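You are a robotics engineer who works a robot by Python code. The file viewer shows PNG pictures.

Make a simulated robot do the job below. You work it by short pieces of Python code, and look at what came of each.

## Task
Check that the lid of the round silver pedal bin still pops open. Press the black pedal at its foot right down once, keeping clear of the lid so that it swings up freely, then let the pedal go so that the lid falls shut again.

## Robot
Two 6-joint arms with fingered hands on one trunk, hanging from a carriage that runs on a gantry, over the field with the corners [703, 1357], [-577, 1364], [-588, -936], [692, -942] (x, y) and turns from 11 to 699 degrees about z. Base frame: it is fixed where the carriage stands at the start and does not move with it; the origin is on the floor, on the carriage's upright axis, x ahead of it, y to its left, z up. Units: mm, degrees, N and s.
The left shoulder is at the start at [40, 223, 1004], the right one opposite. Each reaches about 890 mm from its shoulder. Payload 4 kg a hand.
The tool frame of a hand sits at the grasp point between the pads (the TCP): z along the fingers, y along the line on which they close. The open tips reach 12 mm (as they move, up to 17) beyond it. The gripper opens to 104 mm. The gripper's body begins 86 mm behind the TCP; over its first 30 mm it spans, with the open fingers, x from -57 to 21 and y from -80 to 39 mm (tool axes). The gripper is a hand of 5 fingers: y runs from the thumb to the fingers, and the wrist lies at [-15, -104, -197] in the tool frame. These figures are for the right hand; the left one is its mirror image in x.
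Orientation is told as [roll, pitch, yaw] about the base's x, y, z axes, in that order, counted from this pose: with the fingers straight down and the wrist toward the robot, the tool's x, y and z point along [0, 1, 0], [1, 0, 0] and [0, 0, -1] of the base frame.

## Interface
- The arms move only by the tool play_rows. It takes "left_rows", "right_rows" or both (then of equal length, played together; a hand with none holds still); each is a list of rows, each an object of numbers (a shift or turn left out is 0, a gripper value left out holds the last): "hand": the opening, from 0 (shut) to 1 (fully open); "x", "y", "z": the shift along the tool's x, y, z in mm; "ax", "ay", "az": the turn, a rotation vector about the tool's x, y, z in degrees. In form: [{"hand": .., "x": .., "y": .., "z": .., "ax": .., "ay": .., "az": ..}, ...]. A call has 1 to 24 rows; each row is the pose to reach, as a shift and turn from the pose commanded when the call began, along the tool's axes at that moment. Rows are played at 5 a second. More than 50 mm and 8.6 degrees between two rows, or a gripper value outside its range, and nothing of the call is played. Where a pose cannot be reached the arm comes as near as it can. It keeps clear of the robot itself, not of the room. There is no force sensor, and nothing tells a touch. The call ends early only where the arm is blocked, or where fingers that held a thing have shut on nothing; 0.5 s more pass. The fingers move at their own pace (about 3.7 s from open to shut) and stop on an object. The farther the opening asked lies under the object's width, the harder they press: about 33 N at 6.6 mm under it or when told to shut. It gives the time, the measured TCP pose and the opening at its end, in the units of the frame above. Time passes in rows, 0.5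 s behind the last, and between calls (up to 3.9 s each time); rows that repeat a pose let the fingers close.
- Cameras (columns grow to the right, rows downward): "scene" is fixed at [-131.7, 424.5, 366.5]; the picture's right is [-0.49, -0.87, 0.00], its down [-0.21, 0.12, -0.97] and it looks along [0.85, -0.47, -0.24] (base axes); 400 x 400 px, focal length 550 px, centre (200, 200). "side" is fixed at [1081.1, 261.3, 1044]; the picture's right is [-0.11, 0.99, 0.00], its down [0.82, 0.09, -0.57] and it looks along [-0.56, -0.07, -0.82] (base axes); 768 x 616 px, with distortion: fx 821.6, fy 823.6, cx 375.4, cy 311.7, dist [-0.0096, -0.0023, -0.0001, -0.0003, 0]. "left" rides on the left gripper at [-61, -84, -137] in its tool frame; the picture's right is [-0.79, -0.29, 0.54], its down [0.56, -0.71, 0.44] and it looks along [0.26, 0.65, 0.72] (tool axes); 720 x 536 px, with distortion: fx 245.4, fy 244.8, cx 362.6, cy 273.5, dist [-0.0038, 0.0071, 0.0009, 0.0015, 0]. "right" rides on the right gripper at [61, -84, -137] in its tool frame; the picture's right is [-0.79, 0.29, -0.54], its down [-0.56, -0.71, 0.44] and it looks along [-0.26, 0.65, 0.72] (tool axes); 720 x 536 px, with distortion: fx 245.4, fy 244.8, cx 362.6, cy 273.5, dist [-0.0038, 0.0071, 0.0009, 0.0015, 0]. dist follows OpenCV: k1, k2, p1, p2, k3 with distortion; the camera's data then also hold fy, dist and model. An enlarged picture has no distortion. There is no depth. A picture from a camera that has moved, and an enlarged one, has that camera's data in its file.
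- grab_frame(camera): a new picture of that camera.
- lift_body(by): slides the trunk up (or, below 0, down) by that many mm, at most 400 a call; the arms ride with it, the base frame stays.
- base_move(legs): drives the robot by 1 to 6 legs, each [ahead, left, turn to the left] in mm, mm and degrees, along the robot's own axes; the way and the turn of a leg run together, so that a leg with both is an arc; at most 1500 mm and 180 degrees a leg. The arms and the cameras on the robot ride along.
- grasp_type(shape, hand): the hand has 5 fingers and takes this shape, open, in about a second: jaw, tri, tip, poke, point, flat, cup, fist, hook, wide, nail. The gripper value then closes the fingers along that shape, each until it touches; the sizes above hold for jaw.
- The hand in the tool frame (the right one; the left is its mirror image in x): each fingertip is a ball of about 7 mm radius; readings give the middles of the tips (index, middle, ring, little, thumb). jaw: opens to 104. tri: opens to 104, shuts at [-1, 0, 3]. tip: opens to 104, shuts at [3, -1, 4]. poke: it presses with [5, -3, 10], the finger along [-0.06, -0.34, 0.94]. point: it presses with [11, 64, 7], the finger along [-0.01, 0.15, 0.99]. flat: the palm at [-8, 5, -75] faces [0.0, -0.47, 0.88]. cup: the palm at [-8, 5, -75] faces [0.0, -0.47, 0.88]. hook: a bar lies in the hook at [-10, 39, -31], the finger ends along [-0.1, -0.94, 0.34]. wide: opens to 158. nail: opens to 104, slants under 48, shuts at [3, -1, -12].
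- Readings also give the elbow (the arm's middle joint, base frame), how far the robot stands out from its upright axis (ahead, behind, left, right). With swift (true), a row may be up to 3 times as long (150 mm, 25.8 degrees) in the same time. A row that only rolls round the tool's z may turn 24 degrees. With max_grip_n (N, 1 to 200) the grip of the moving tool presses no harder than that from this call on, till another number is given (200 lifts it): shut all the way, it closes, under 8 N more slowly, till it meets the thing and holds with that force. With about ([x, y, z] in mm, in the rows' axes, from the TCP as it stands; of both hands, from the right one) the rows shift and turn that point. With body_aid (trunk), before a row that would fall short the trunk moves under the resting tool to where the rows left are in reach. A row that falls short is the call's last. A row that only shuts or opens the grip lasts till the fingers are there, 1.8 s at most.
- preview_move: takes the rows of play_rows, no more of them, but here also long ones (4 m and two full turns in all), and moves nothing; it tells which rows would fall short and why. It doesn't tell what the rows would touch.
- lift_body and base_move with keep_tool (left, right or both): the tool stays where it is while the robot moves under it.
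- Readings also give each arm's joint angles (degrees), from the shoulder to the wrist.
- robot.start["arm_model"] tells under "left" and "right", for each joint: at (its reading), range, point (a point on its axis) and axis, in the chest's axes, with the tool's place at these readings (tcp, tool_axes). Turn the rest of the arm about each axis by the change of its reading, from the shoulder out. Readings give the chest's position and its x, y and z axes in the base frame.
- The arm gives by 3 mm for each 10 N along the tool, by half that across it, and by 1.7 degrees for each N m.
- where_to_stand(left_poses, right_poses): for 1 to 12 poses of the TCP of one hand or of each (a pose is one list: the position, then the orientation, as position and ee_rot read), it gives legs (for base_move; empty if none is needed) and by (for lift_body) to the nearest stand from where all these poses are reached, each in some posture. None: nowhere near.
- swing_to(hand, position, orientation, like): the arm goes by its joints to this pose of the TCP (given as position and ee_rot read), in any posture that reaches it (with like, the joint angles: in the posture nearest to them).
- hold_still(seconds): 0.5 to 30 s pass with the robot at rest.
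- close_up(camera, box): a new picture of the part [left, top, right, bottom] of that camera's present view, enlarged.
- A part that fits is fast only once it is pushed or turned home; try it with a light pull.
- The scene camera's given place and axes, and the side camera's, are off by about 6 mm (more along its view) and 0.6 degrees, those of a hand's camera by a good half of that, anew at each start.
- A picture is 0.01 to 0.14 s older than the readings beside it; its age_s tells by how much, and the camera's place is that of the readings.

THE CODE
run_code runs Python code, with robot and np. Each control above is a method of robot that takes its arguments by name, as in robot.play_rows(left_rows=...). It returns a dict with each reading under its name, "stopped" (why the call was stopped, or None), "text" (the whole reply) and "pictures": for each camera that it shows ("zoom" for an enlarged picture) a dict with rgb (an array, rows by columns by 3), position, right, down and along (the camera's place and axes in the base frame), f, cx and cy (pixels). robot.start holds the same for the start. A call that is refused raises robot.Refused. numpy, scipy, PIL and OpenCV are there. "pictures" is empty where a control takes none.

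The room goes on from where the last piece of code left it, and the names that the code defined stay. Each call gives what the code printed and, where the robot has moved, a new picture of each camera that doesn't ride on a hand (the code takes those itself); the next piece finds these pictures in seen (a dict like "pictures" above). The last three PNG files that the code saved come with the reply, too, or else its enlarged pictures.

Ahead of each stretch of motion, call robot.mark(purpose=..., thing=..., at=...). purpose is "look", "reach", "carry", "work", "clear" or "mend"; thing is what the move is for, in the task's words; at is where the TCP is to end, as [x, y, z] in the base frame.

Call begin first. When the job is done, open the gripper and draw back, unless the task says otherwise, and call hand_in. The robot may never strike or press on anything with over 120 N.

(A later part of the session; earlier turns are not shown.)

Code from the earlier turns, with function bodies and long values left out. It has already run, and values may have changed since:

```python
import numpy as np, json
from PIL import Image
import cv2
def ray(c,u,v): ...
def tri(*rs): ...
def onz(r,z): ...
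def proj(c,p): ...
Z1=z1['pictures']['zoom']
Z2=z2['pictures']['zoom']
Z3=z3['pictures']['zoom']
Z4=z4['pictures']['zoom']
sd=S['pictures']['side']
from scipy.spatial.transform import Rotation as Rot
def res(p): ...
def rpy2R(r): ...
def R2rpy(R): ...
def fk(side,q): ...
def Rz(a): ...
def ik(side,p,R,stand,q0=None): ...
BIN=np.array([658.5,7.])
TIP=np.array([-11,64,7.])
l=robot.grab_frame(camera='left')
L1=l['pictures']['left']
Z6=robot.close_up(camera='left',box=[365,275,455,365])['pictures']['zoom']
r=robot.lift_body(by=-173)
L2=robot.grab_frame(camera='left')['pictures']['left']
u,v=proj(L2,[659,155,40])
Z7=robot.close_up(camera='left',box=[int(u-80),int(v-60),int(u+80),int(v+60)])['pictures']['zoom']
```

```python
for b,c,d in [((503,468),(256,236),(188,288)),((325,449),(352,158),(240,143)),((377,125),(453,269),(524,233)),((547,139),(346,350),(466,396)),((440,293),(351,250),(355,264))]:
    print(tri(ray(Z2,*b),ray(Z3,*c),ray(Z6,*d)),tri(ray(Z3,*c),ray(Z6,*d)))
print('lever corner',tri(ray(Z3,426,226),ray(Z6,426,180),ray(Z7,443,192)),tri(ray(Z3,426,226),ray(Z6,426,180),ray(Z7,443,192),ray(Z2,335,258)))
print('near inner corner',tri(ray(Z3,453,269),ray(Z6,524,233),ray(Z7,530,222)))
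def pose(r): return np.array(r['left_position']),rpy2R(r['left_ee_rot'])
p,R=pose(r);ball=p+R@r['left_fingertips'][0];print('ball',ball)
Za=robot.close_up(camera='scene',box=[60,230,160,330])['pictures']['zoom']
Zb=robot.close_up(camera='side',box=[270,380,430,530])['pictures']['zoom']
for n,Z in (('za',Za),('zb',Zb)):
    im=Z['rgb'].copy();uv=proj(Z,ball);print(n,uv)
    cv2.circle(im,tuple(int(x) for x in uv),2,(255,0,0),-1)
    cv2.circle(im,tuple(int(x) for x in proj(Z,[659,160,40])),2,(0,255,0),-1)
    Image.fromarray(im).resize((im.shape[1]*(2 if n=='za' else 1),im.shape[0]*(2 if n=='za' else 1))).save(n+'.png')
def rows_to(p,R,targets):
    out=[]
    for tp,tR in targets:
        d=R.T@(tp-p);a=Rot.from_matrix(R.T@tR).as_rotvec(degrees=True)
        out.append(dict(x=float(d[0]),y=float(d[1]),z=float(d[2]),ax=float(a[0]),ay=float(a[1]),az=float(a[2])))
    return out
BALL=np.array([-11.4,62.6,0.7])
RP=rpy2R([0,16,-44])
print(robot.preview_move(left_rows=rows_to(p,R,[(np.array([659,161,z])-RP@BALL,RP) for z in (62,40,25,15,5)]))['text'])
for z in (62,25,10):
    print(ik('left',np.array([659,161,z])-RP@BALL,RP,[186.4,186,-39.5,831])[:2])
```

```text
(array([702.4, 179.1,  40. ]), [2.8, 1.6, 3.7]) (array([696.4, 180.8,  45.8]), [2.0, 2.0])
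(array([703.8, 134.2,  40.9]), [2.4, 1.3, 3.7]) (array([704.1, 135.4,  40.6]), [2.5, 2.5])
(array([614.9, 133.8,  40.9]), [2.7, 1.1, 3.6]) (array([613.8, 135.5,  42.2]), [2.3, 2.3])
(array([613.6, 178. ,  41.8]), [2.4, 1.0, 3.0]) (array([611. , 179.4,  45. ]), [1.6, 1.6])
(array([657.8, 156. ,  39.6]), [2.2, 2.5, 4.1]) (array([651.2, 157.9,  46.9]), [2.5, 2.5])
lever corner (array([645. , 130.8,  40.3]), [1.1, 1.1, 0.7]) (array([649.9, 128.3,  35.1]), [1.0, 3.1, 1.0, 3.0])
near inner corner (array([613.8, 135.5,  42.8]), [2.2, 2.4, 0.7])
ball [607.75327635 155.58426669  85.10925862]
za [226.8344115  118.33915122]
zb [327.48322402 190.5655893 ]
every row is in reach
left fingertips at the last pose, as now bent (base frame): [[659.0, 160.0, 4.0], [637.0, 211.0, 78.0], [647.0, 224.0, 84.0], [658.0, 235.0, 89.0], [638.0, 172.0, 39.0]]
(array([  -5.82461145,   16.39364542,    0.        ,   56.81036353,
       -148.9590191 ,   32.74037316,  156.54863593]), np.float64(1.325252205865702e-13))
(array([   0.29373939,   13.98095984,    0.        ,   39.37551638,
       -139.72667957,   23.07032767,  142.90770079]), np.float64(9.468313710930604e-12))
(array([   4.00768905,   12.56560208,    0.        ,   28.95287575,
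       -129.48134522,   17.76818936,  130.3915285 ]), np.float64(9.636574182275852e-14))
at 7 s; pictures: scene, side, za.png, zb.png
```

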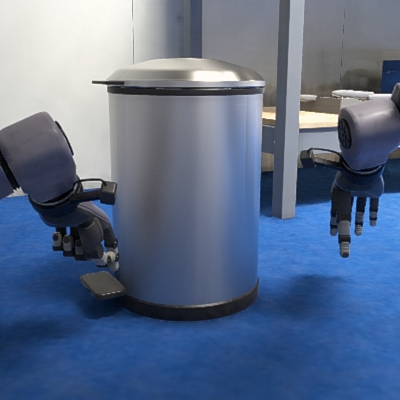

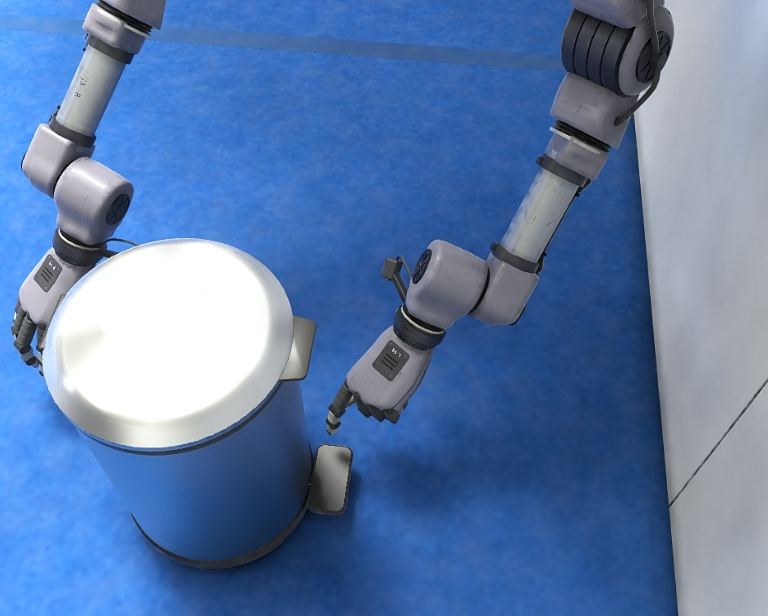

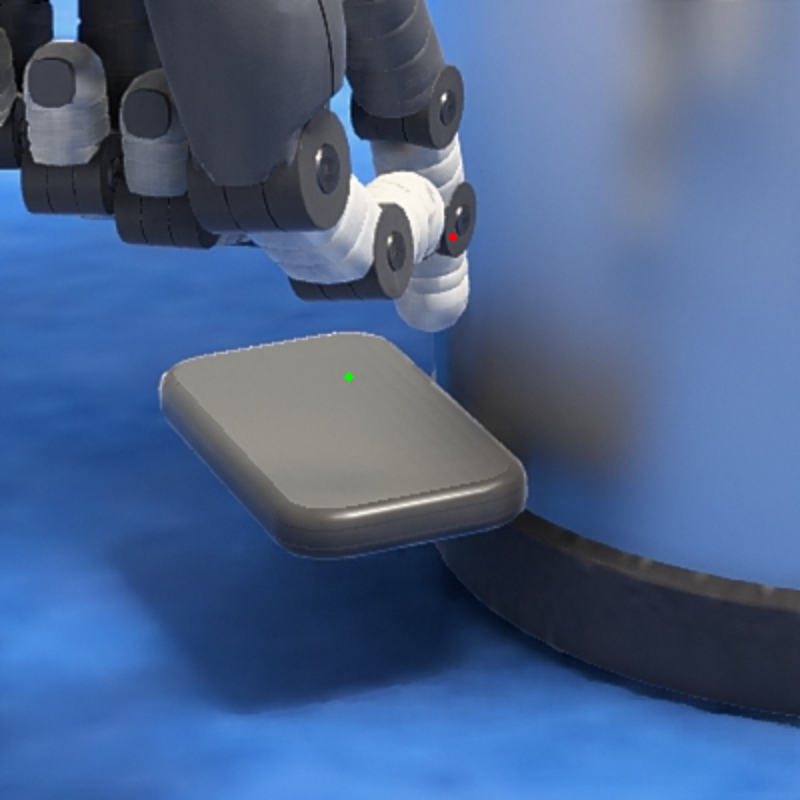

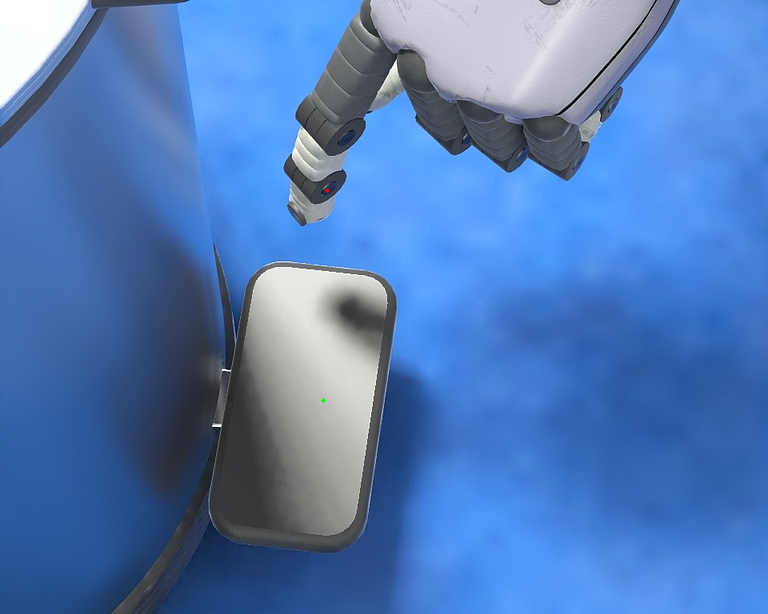

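```python
print(tri(ray(Za,359/2,356/2),ray(Zb,319.5,387.5)))
from scipy.spatial.transform import Slerp
sl=Slerp([0,1],Rot.from_matrix([R,RP]))
path=[([614,157,85],.14),([627,159,83],.40),([641,161,78],.68),([652,162,71],.90),([657,162,63],1),([658,162,56],1)]+[([658,162,z],1) for z in (51,46.5,42,37.5,33,29,26)]
T=[(np.array(b,float)-sl(s).as_matrix()@BALL,sl(s).as_matrix()) for b,s in path]
robot.mark(purpose='work',thing='black pedal of the pedal bin',at=T[-1][0].round().tolist())
r=robot.play_rows(left_rows=rows_to(p,R,T));print(r['text'])
cmd=T[-1]
p,R=pose(r);print('ball',p+R@r['left_fingertips'][0],'err',p-cmd[0])
def looks():
    A=robot.close_up(camera='scene',box=[60,240,160,340])['pictures']['zoom']
    B=robot.close_up(camera='side',box=[270,400,430,550])['pictures']['zoom']
    Image.fromarray(A['rgb']).resize((800,800)).save('za.png');Image.fromarray(B['rgb']).save('zb.png')
    return A,B
A1,B1=looks()
```

```text
(array([656.8, 158.4,  45. ]), [0.0, 0.0])
time: 10.2
left_position: [621.7, 213.2, 46.2]
left_ee_rot: [-0.2, 14.8, -43.9]
left_finger_gap: 0.0
left_shape: point
left_fingertips: [[-11.7, 63.6, 0.6], [10.1, -7.2, -56.6], [26.4, -9.2, -61.9], [41.6, -10.9, -66.5], [-18.3, 30.8, -27.0]]
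left_joint angles: [-1.2, 14.1, 0.0, 41.6, -138.8, 22.7, 142.9]
left_elbow: [429.7, 382.4, 496.6]
right_position: [517.7, -211.8, 95.2]
right_ee_rot: [0.0, 0.0, -39.5]
right_finger_gap: 103.4
right_shape: jaw
right_fingertips: [[10.5, 58.4, 3.6], [-9.7, 58.8, 4.4], [-31.0, 59.1, 0.3], [-54.6, 55.1, -17.9], [-0.1, -59.0, 1.6]]
right_joint angles: [25.1, -4.7, 0.0, 23.1, 157.7, 12.1, -159.1]
right_elbow: [227.3, -99.6, 534.9]
left joints allow a turn about the tool's z of: [0.0, 0.0]
trunk travel left (down, up): [-4.0, 796.0]
robot x, y, heading: [188.1, 184.7, -39.8]
stands out: [584.0, 94.0, 423.0, 282.0]
chest position: [185.6, 187.7, 831.0]
chest axes: [[0.7718, -0.6359, -0.0006], [0.6359, 0.7718, 0.0005], [0.0001, -0.0008, 1.0]]
ball [657.78954106 162.22987967  29.41304496] err [-1.07163961  1.33250288  2.27221834]
at 10 s; pictures: scene, side, za.png, zb.png
```

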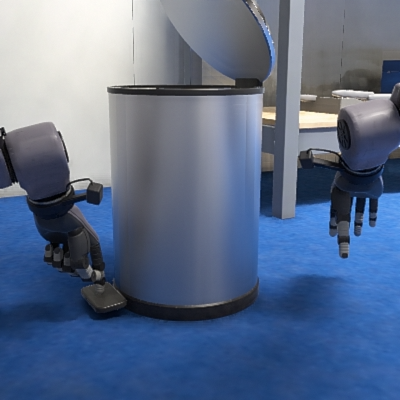

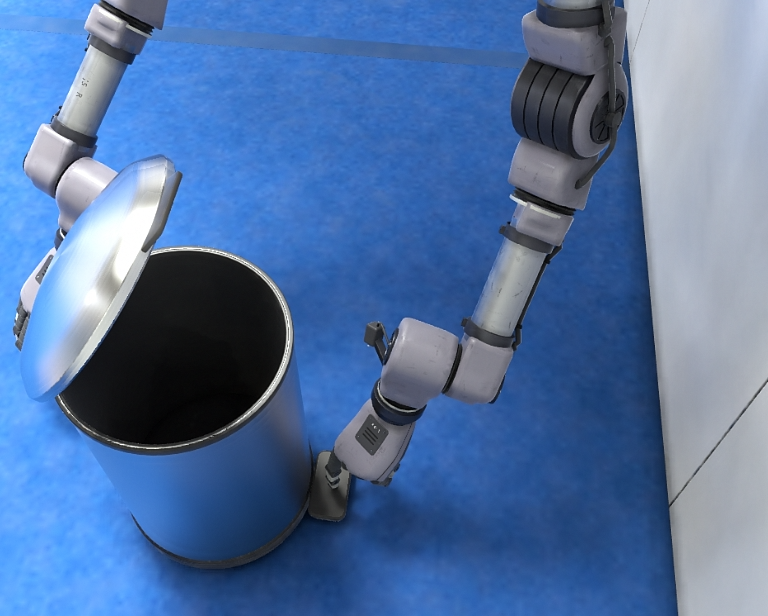

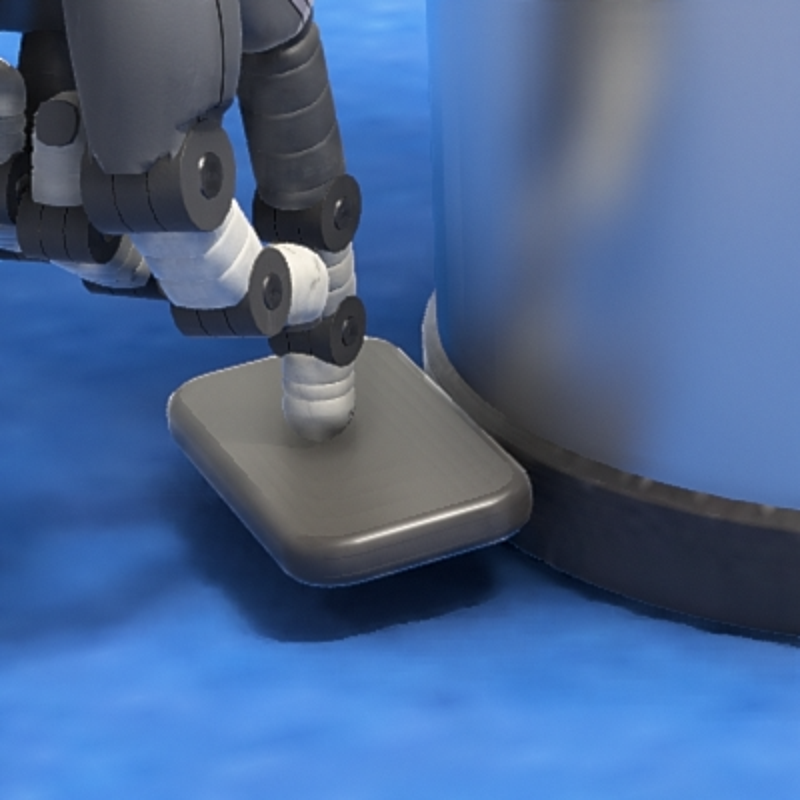

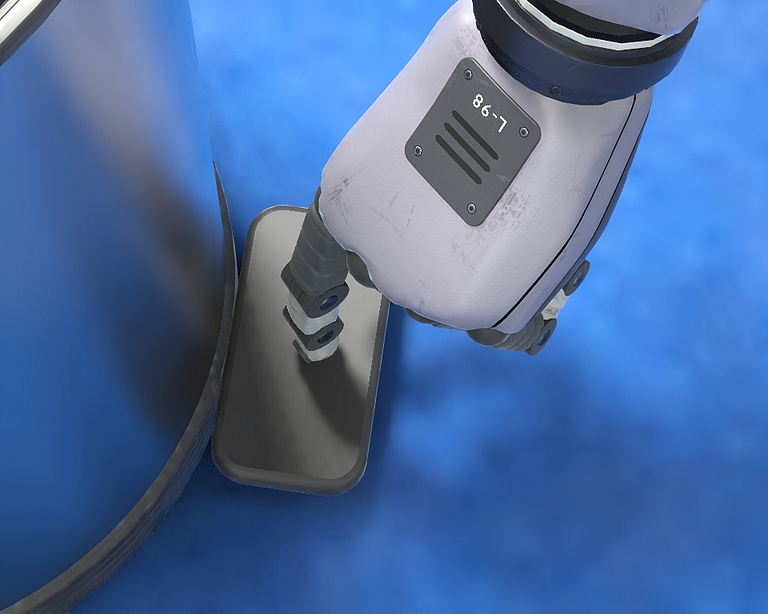

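```python
def onx(r_,x):
    o,d=r_;return o+d*(x-o[0])/d[0]
C1=robot.close_up(camera='side',box=[0,110,320,430])['pictures']['zoom'];Image.fromarray(C1['rgb']).save('c1.png')
print('tab shut',onx(ray(sd,314,320),626),'tab now',onx(ray(sd,181,172),626))
T=[(np.array([658,162,z],float)-RP@BALL,RP) for z in (23.5,21,19,17)]
robot.mark(purpose='work',thing='black pedal of the pedal bin',at=T[-1][0].round().tolist())
r=robot.play_rows(left_rows=rows_to(*cmd,T));print(r['text'])
cmd=T[-1]
p,R=pose(r);print('ball',p+R@r['left_fingertips'][0],'err',p-cmd[0])
A2,B2=looks()
```

```text
tab shut [626.         146.18280105 355.86444498] tab now [626.          48.29876223 555.26772346]
time: 11.4
left_position: [623.6, 210.9, 39.2]
left_ee_rot: [-0.1, 14.6, -43.9]
left_finger_gap: 95.9
left_shape: point
left_fingertips: [[-10.9, 62.4, 0.6], [10.1, -7.2, -56.6], [26.4, -9.2, -61.9], [41.6, -10.9, -66.5], [-18.3, 30.8, -27.0]]
left_joint angles: [0.8, 13.3, 0.0, 36.2, -133.4, 19.8, 136.2]
left_elbow: [435.4, 373.0, 498.0]
right_position: [517.3, -211.5, 95.3]
right_ee_rot: [0.0, 0.0, -39.5]
right_finger_gap: 103.4
right_shape: jaw
right_fingertips: [[10.5, 58.4, 3.6], [-9.7, 58.8, 4.4], [-31.0, 59.1, 0.3], [-54.6, 55.1, -17.9], [-0.1, -59.0, 1.6]]
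right_joint angles: [25.2, -4.7, 0.0, 23.0, 157.7, 12.0, -159.1]
right_elbow: [227.5, -100.3, 532.9]
left joints allow a turn about the tool's z of: [0.0, 0.0]
trunk travel left (down, up): [-4.0, 796.0]
robot x, y, heading: [188.1, 184.7, -39.8]
stands out: [584.0, 94.0, 420.0, 282.0]
chest position: [185.4, 187.8, 831.3]
chest axes: [[0.7718, -0.6358, -0.0008], [0.6358, 0.7718, 0.0005], [0.0003, -0.0009, 1.0]]
ball [659.44620015 161.27569059  22.9086572 ] err [ 0.82836039 -0.96749712  4.27221834]
at 11 s; pictures: scene, side, c1.png, za.png, zb.png
```

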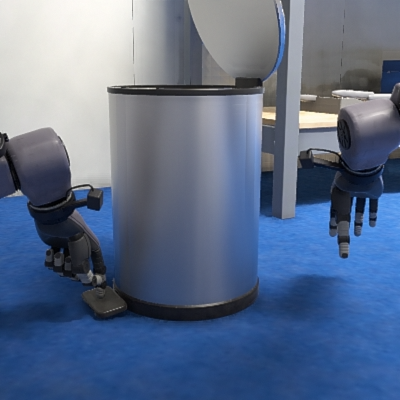

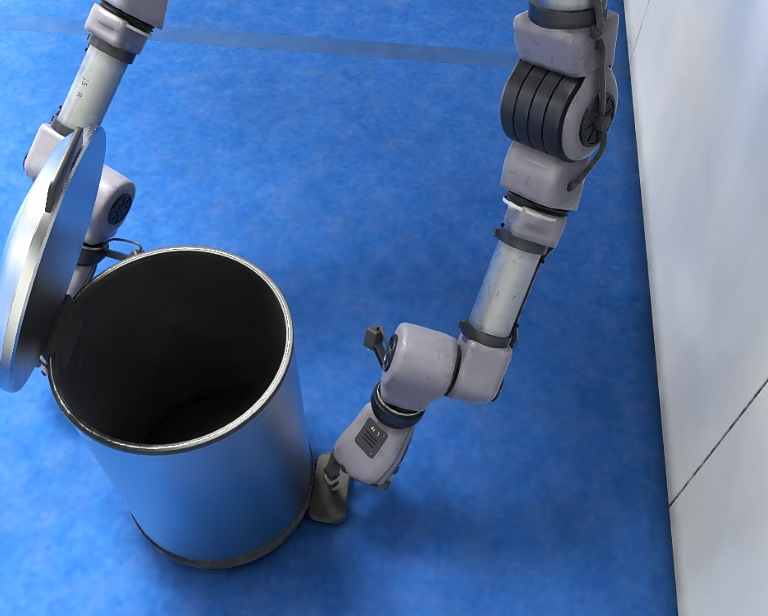

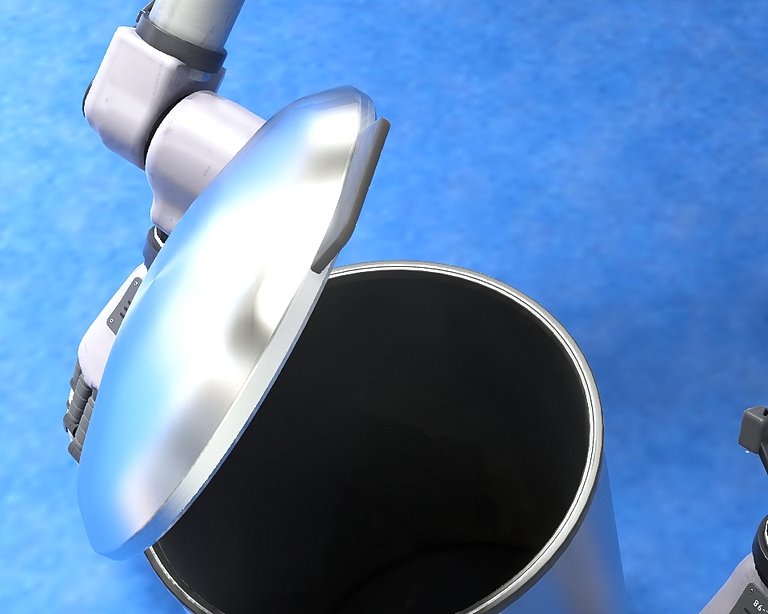

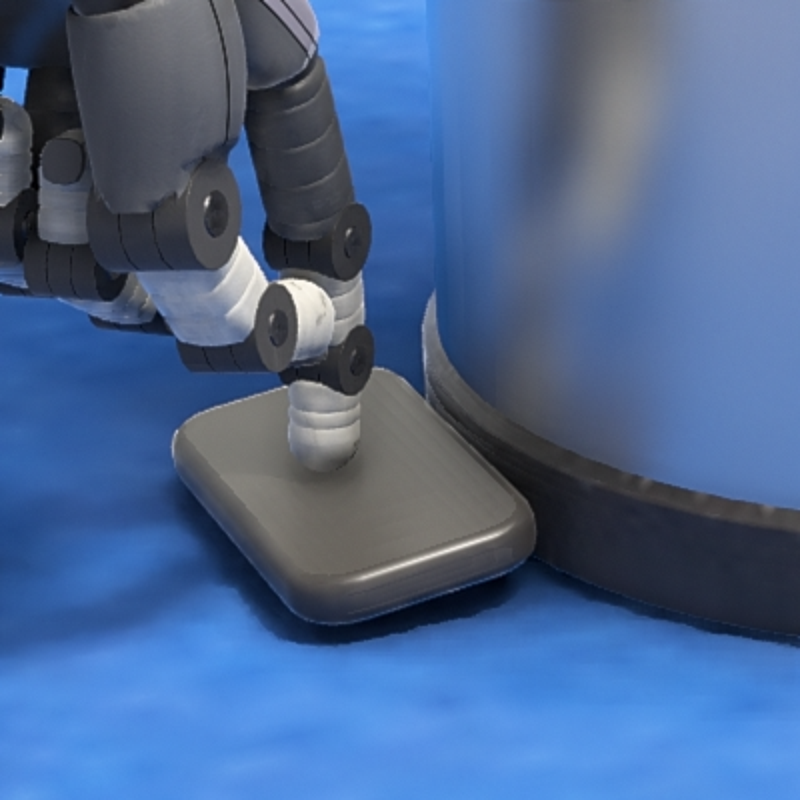

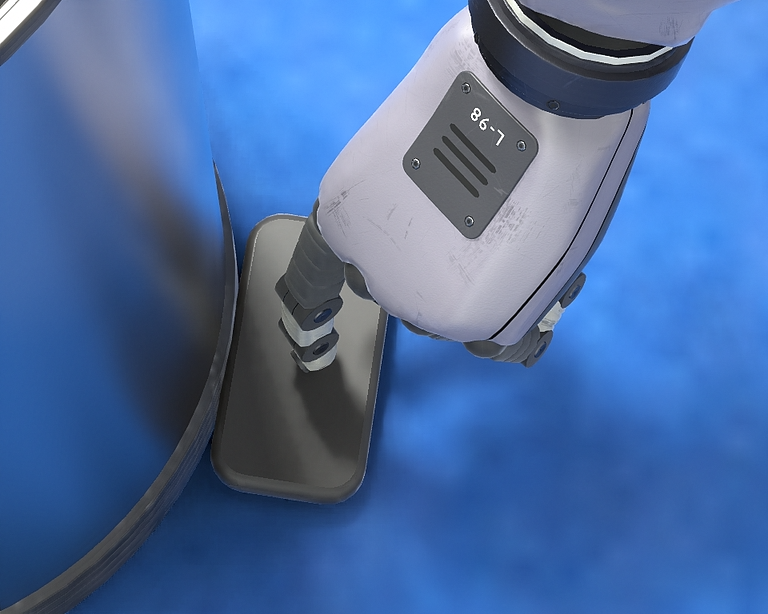

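```python
C2=robot.close_up(camera='side',box=[0,110,160,270])['pictures']['zoom']
print('tab now',onx(ray(sd,82,129),626))
T=[(np.array([658,162,z],float)-RP@BALL,RP) for z in (15,13)]
robot.mark(purpose='work',thing='black pedal of the pedal bin',at=T[-1][0].round().tolist())
r=robot.play_rows(left_rows=rows_to(*cmd,T));print(r['stopped'],r['left_position'],r['left_ee_rot'],r['left_fingertips'][0])
cmd=T[-1]
p,R=pose(r);print('ball',p+R@r['left_fingertips'][0],'err',p-cmd[0])
C3=robot.close_up(camera='side',box=[0,110,160,270])['pictures']['zoom']
A3=robot.close_up(camera='scene',box=[60,240,160,340])['pictures']['zoom']
Image.fromarray(np.hstack([C2['rgb'],C3['rgb']])).save('c.png')
Image.fromarray(A3['rgb']).resize((800,800)).save('za.png')
```

```text
tab now [626.         -23.62184267 594.5809319 ]
None [622.6, 211.3, 37.8] [-0.6, 13.8, -44.3] [-10.9, 62.4, 0.6]
ball [658.27047009 161.25270277  22.44371127] err [-0.17163961 -0.56749712  6.87221834]
at 12 s; pictures: scene, side, c.png, za.png
```

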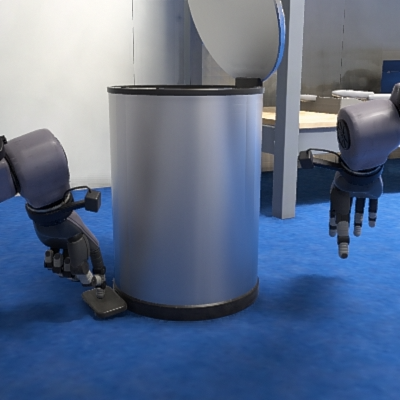

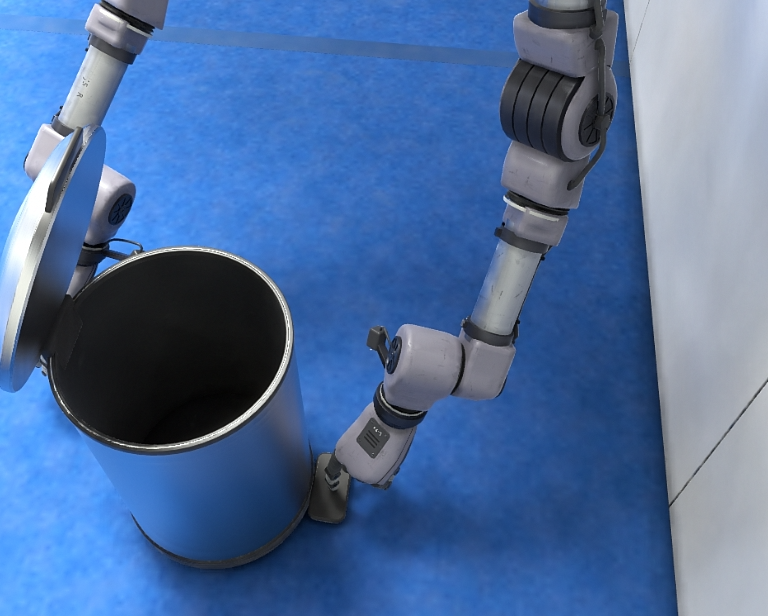

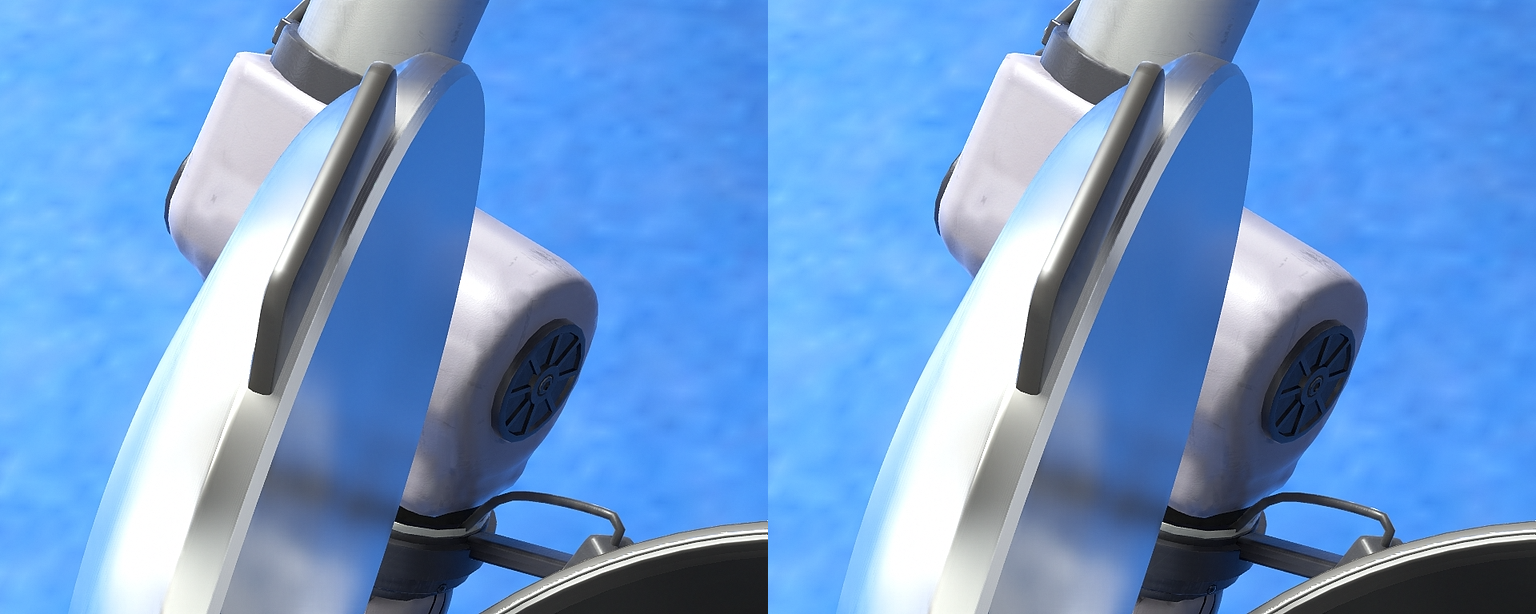

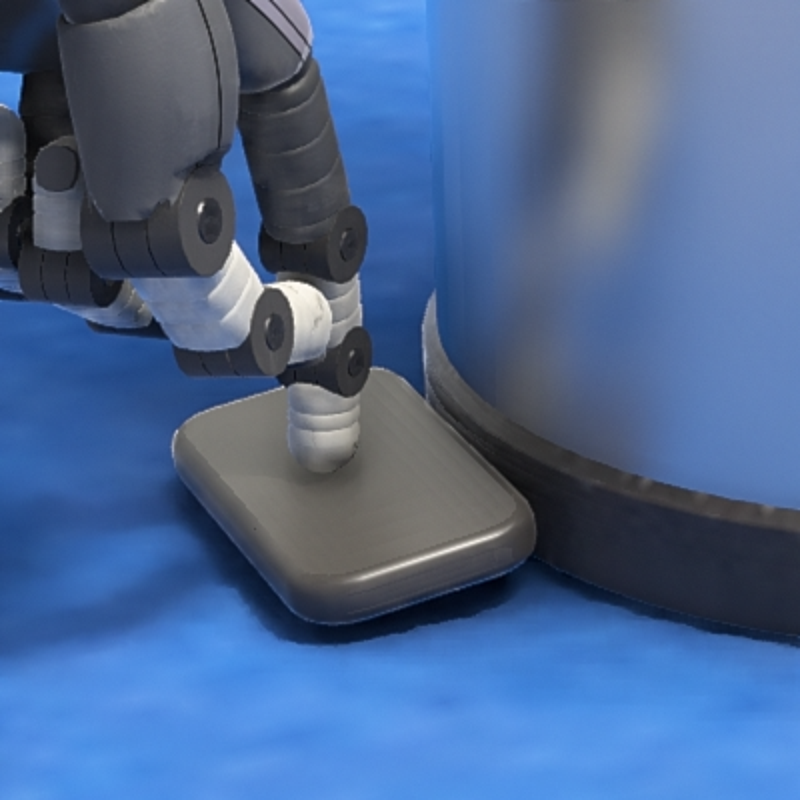

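```python
for rot,end in (([0,0,-44],[625,215,130]),([0,4,-50],[635,225,130]),([0,8,-55],[640,230,130])):
    RE=rpy2R(rot);sl=Slerp([0,1],Rot.from_matrix([RP,RE]));a=np.array([658,162,62.]);e=np.array(end,float)
    path=[([658,162,z],0) for z in (20,27,34,41,48,55,64)]+[(np.r_[(a+(e-a)*s)[:2],62+(e[2]-62)*h],s) for s,h in ((.1,.25),(.35,.52),(.65,.77),(.9,.94),(1,1))]
    T=[(np.array(b,float)-sl(s).as_matrix()@BALL,sl(s).as_matrix()) for b,s in path]
    print(rot,end,robot.preview_move(left_rows=rows_to(*cmd,T))['text'])
    q=r['left_joint angles']
    for t in T[6:]:
        q,er,pts=ik('left',*t,[186,187,-39.5,831],q);print(q.round(),round(er,1),pts[3].round())
```

```text
[0, 0, -44] [625, 215, 130] every row is in reach
left fingertips at the last pose, as now bent (base frame): [[625.0, 215.0, 129.0], [590.0, 278.0, 186.0], [598.0, 292.0, 191.0], [609.0, 304.0, 196.0], [597.0, 232.0, 156.0]]
[  -6.   16.    0.   58. -149.   33.  157.] 0.0 [417. 412. 500.]
[ -10.   18.    0.   63. -149.   34.  159.] 0.0 [406. 430. 503.]
[ -15.   20.    0.   69. -145.   30.  159.] 0.0 [388. 459. 510.]
[ -21.   21.    0.   73. -139.   23.  155.] 0.0 [370. 485. 521.]
[ -26.   21.    0.   74. -128.   16.  145.] 0.0 [353. 501. 529.]
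[ -27.   21.    0.   73. -120.   13.  136.] 0.0 [345. 504. 531.]
[0, 4, -50] [635, 225, 130] every row is in reach
left fingertips at the last pose, as now bent (base frame): [[635.0, 224.0, 129.0], [609.0, 288.0, 191.0], [620.0, 301.0, 196.0], [631.0, 311.0, 201.0], [611.0, 243.0, 158.0]]
[  -6.   16.    0.   58. -149.   33.  157.] 0.0 [417. 412. 500.]
[  -9.   18.    0.   63. -148.   34.  158.] 0.0 [408. 430. 503.]
[ -14.   20.    0.   68. -143.   32.  155.] 0.0 [396. 459. 511.]
[ -20.   23.    0.   72. -134.   27.  148.] 0.0 [384. 487. 523.]
[ -24.   24.    0.   73. -124.   23.  139.] 0.0 [374. 506. 532.]
[ -25.   25.    0.   73. -119.   21.  133.] 0.0 [369. 512. 535.]
[0, 8, -55] [640, 230, 130] every row is in reach
left fingertips at the last pose, as now bent (base frame): [[640.0, 229.0, 129.0], [622.0, 292.0, 195.0], [634.0, 303.0, 201.0], [647.0, 312.0, 206.0], [619.0, 248.0, 160.0]]
[  -6.   16.    0.   58. -149.   33.  157.] 0.0 [417. 412. 500.]
[  -9.   18.    0.   63. -148.   35.  157.] 0.0 [410. 430. 503.]
[ -13.   21.    0.   68. -142.   34.  153.] 0.0 [402. 458. 512.]
[ -18.   24.    0.   71. -134.   32.  146.] 0.0 [396. 486. 523.]
[ -22.   27.    0.   72. -125.   29.  138.] 0.0 [391. 506. 534.]
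[ -23.   27.    0.   73. -121.   28.  134.] 0.0 [389. 513. 537.]
at 12 s; pictures: scene, side
```

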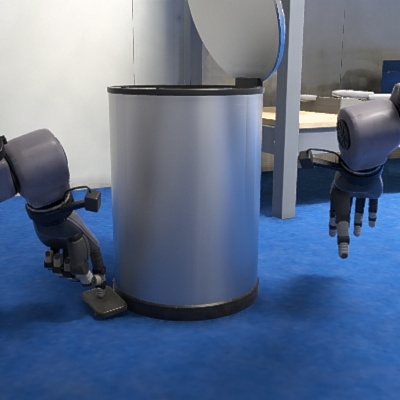

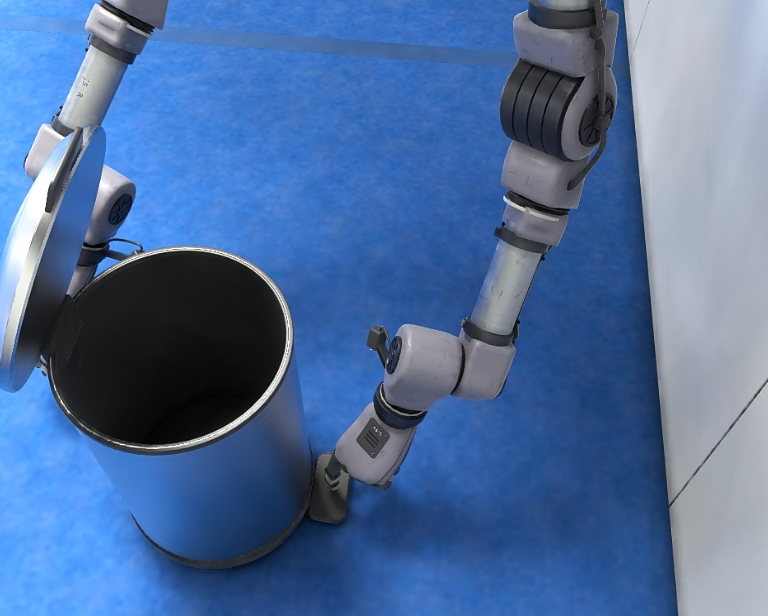

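```python
def mk(rot,end):
    RE=rpy2R(rot);sl=Slerp([0,1],Rot.from_matrix([RP,RE]));a=np.array([658,162,62.]);e=np.array(end,float)
    path=[([658,162,z],0) for z in (20,27,34,41,48,55,64)]+[(np.r_[(a+(e-a)*s)[:2],62+(e[2]-62)*h],s) for s,h in ((.07,.3),(.25,.55),(.5,.76),(.75,.9),(.93,.98),(1,1))]
    return [(np.array(b,float)-sl(s).as_matrix()@BALL,sl(s).as_matrix()) for b,s in path]
for rot,end in (([0,14,-35],[510,200,95]),([0,10,-25],[510,205,105]),([0,16,-44],[505,195,95])):
    T=mk(rot,end)
    print(rot,end,robot.preview_move(left_rows=rows_to(*cmd,T))['text'])
    q=r['left_joint angles']
    for t in T[6:]:
        q,er,pts=ik('left',*t,[186,187,-39.5,831],q);print(q.round(),round(er,1),pts[3].round())
```

```text
[0, 14, -35] [510, 200, 95] left hand would fall short: row 11, 12, 13 (row 11: joint 6 at its end (1 is at the shoulder); short by 40.0 mm and 3.0 degrees; another posture of the arm reaches the last pose; with body_aid the robot looks for a place from which the rows are in reach)
left fingertips at the last pose, as now bent (base frame): [[510.0, 200.0, 94.0], [478.0, 248.0, 166.0], [486.0, 262.0, 172.0], [495.0, 275.0, 177.0], [486.0, 208.0, 128.0]]
[  -6.   16.    0.   58. -149.   33.  157.] 0.0 [417. 412. 500.]
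[  -9.   17.    0.   63. -152.   35.  161.] 0.0 [405. 423. 501.]
[ -14.   16.    0.   70. -156.   36.  167.] 0.0 [380. 441. 503.]
[ -20.   15.    0.   77. -158.   35.  172.] 4.0 [349. 460. 510.]
[ -26.   14.    0.   80. -157.   31.  172.] 13.2 [321. 476. 518.]
[ -30.   13.    0.   82. -157.   28.  172.] 18.5 [301. 485. 526.]
[ -31.   13.    0.   82. -156.   27.  172.] 20.2 [292. 487. 529.]
[0, 10, -25] [510, 205, 105] left hand would fall short: row 10, 11, 12, 13 (row 10: joint 6 at its end (1 is at the shoulder); short by 32.0 mm and 4.0 degrees; another posture of the arm reaches the last pose; with body_aid the robot looks for a place from which the rows are in reach)
left fingertips at the last pose, as now bent (base frame): [[510.0, 205.0, 104.0], [466.0, 249.0, 173.0], [471.0, 264.0, 178.0], [477.0, 279.0, 183.0], [483.0, 210.0, 136.0]]
[  -6.   16.    0.   58. -149.   33.  157.] 0.0 [417. 412. 500.]
[ -10.   17.    0.   64. -152.   35.  163.] 0.0 [403. 426. 501.]
[ -16.   16.    0.   73. -158.   35.  172.] 0.5 [374. 446. 505.]
[ -22.   16.    0.   77. -154.   30.  172.] 17.3 [343. 468. 513.]
[ -29.   14.    0.   79. -151.   23.  172.] 30.1 [310. 485. 524.]
[ -33.   13.    0.   79. -149.   17.  172.] 36.7 [285. 492. 533.]
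[ -35.   12.    0.   79. -149.   14.  172.] 38.5 [275. 494. 537.]
[0, 16, -44] [505, 195, 95] every row is in reach
left fingertips at the last pose, as now bent (base frame): [[505.0, 194.0, 94.0], [483.0, 245.0, 168.0], [493.0, 258.0, 174.0], [504.0, 269.0, 179.0], [484.0, 206.0, 129.0]]
[  -6.   16.    0.   58. -149.   33.  157.] 0.0 [417. 412. 500.]
[  -9.   17.    0.   63. -151.   35.  160.] 0.0 [406. 423. 501.]
[ -14.   16.    0.   70. -154.   36.  164.] 0.0 [382. 440. 503.]
[ -20.   16.    0.   77. -158.   37.  168.] 0.0 [352. 458. 509.]
[ -25.   14.    0.   82. -161.   36.  170.] 0.0 [323. 472. 516.]
[ -29.   13.    0.   85. -163.   36.  172.] 0.0 [301. 479. 523.]
[ -31.   12.    0.   86. -164.   35.  172.] 0.2 [293. 482. 526.]
at 12 s; pictures: scene, side
```

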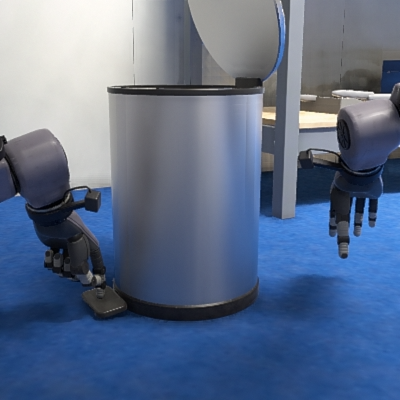

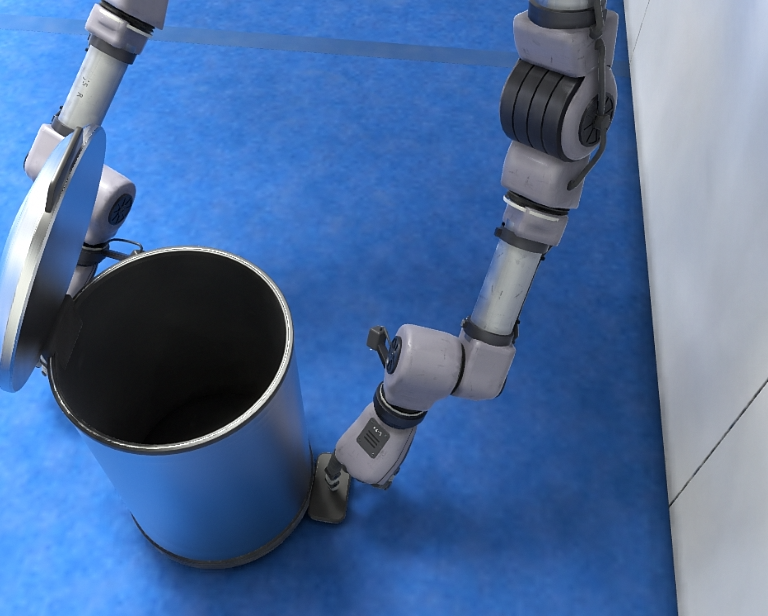

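```python
T=mk([0,12,-51],[508,188,90]);rows=rows_to(*cmd,T)
pv=robot.preview_move(left_rows=rows)['text'];print(pv)
q=r['left_joint angles'];ey=0
for t in T[6:]:
    q,er,pts=ik('left',*t,[186,187,-39.5,831],q);ey=max(ey,pts[3][1])
print(q.round(),ey)
if pv.startswith('every row') and ey<482:
    robot.mark(purpose='clear',thing='black pedal of the pedal bin',at=T[-1][0].round().tolist())
    r=robot.play_rows(left_rows=rows);print(r['text']);cmd=T[-1]
    D=robot.close_up(camera='scene',box=[70,30,290,250])['pictures']['zoom']
    A4=robot.close_up(camera='scene',box=[60,240,160,340])['pictures']['zoom']
    E=robot.close_up(camera='side',box=[20,220,340,480])['pictures']['zoom']
    Image.fromarray(D['rgb']).resize((800,800)).save('d.png')
    Image.fromarray(np.hstack([Z1['rgb'],A4['rgb']])).save('pedal_before_after.png')
    Image.fromarray(np.hstack([Z4['rgb'],E['rgb']])).save('lid_before_after.png')
```

```text
every row is in reach
left fingertips at the last pose, as now bent (base frame): [[508.0, 187.0, 89.0], [489.0, 245.0, 159.0], [500.0, 256.0, 165.0], [513.0, 266.0, 170.0], [487.0, 203.0, 122.0]]
[ -30.   13.    0.   80. -153.   27.  155.] 480.77833336882054
time: 15.5
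left_position: [480.7, 240.0, 102.1]
left_ee_rot: [-0.2, 12.0, -50.8]
left_finger_gap: 95.9
left_shape: point
left_fingertips: [[-10.9, 62.4, 0.6], [10.1, -7.2, -56.6], [26.4, -9.2, -61.9], [41.6, -10.9, -66.5], [-18.3, 30.8, -27.0]]
left_joint angles: [-29.1, 12.6, 0.0, 79.7, -152.4, 27.2, 155.3]
left_elbow: [297.6, 475.9, 523.1]
right_position: [517.9, -214.0, 95.9]
right_ee_rot: [0.0, 0.0, -39.5]
right_finger_gap: 103.4
right_shape: jaw
right_fingertips: [[10.5, 58.4, 3.6], [-9.7, 58.8, 4.4], [-31.0, 59.1, 0.3], [-54.6, 55.1, -17.9], [-0.1, -59.0, 1.6]]
right_joint angles: [25.1, -4.6, 0.0, 23.1, 157.7, 12.0, -159.1]
right_elbow: [227.5, -100.3, 532.9]
left joints allow a turn about the tool's z of: [140.0, 0.0]
trunk travel left (down, up): [-4.0, 796.0]
robot x, y, heading: [188.1, 184.7, -39.8]
stands out: [585.0, 169.0, 362.0, 283.0]
chest position: [186.3, 185.6, 832.3]
chest axes: [[0.7718, -0.6359, 0.0], [0.6359, 0.7718, 0.0], [0.0, 0.0, 1.0]]
at 15 s; pictures: scene, side, d.png, pedal_before_after.png, lid_before_after.png
```

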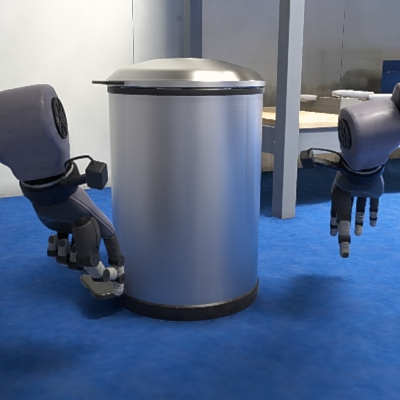

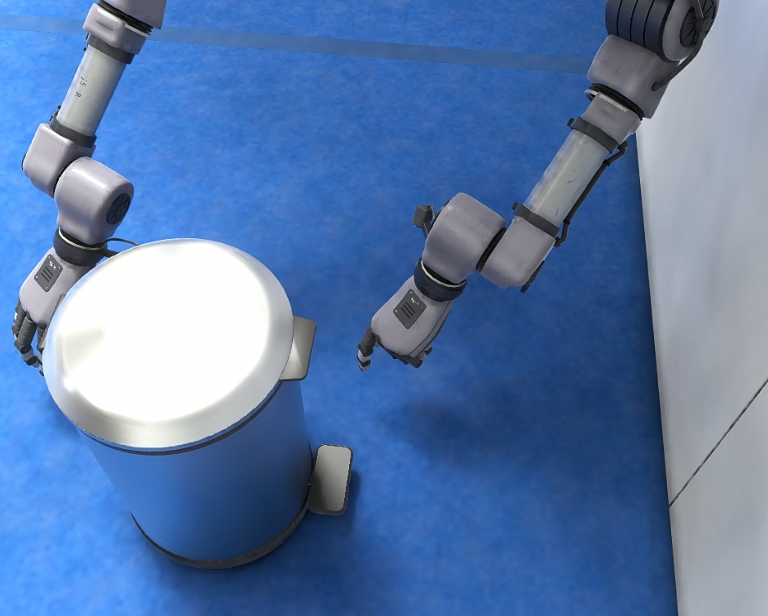

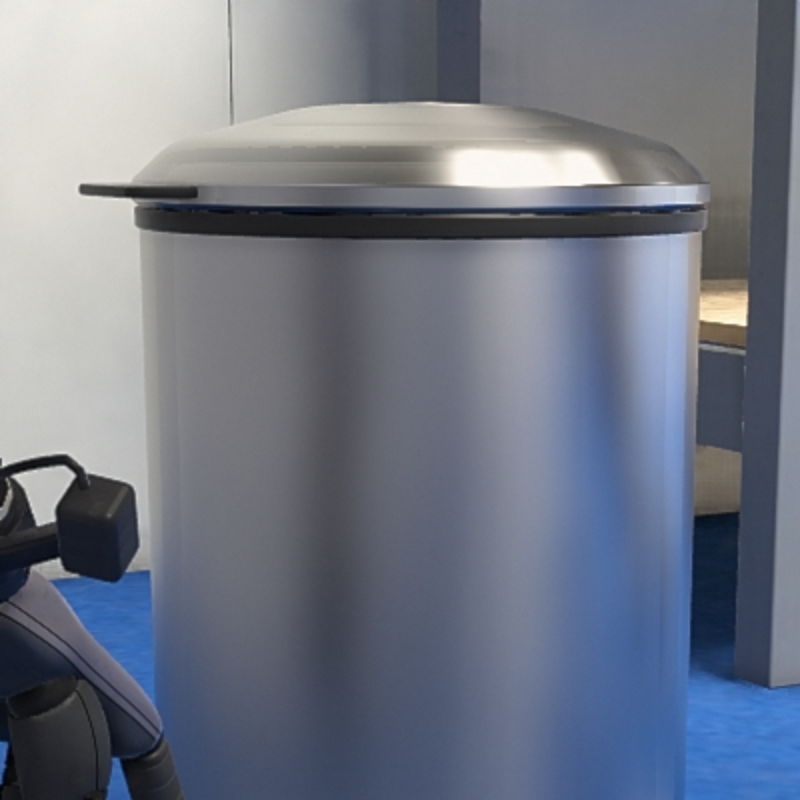

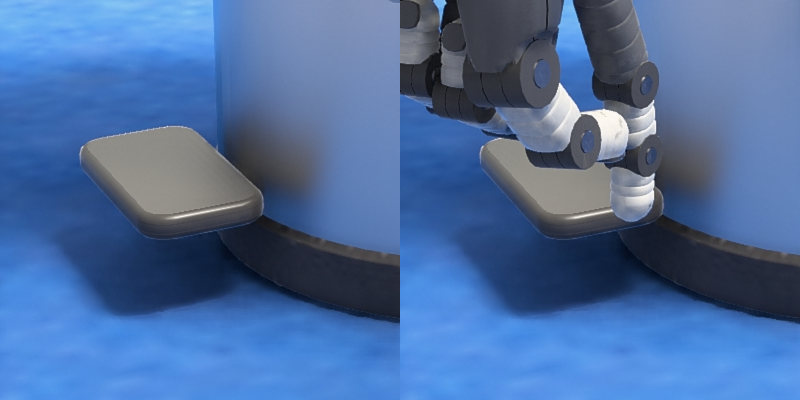

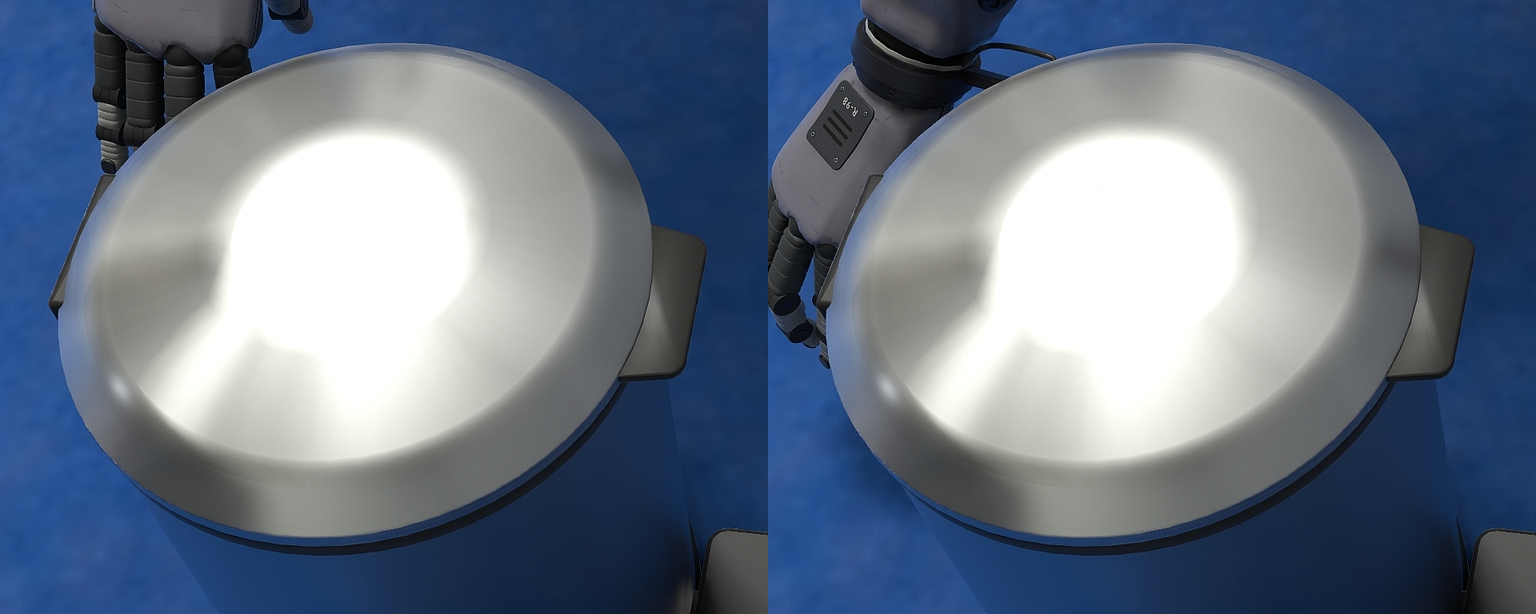

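Request:
hand_in()

```text
Handed in.
```

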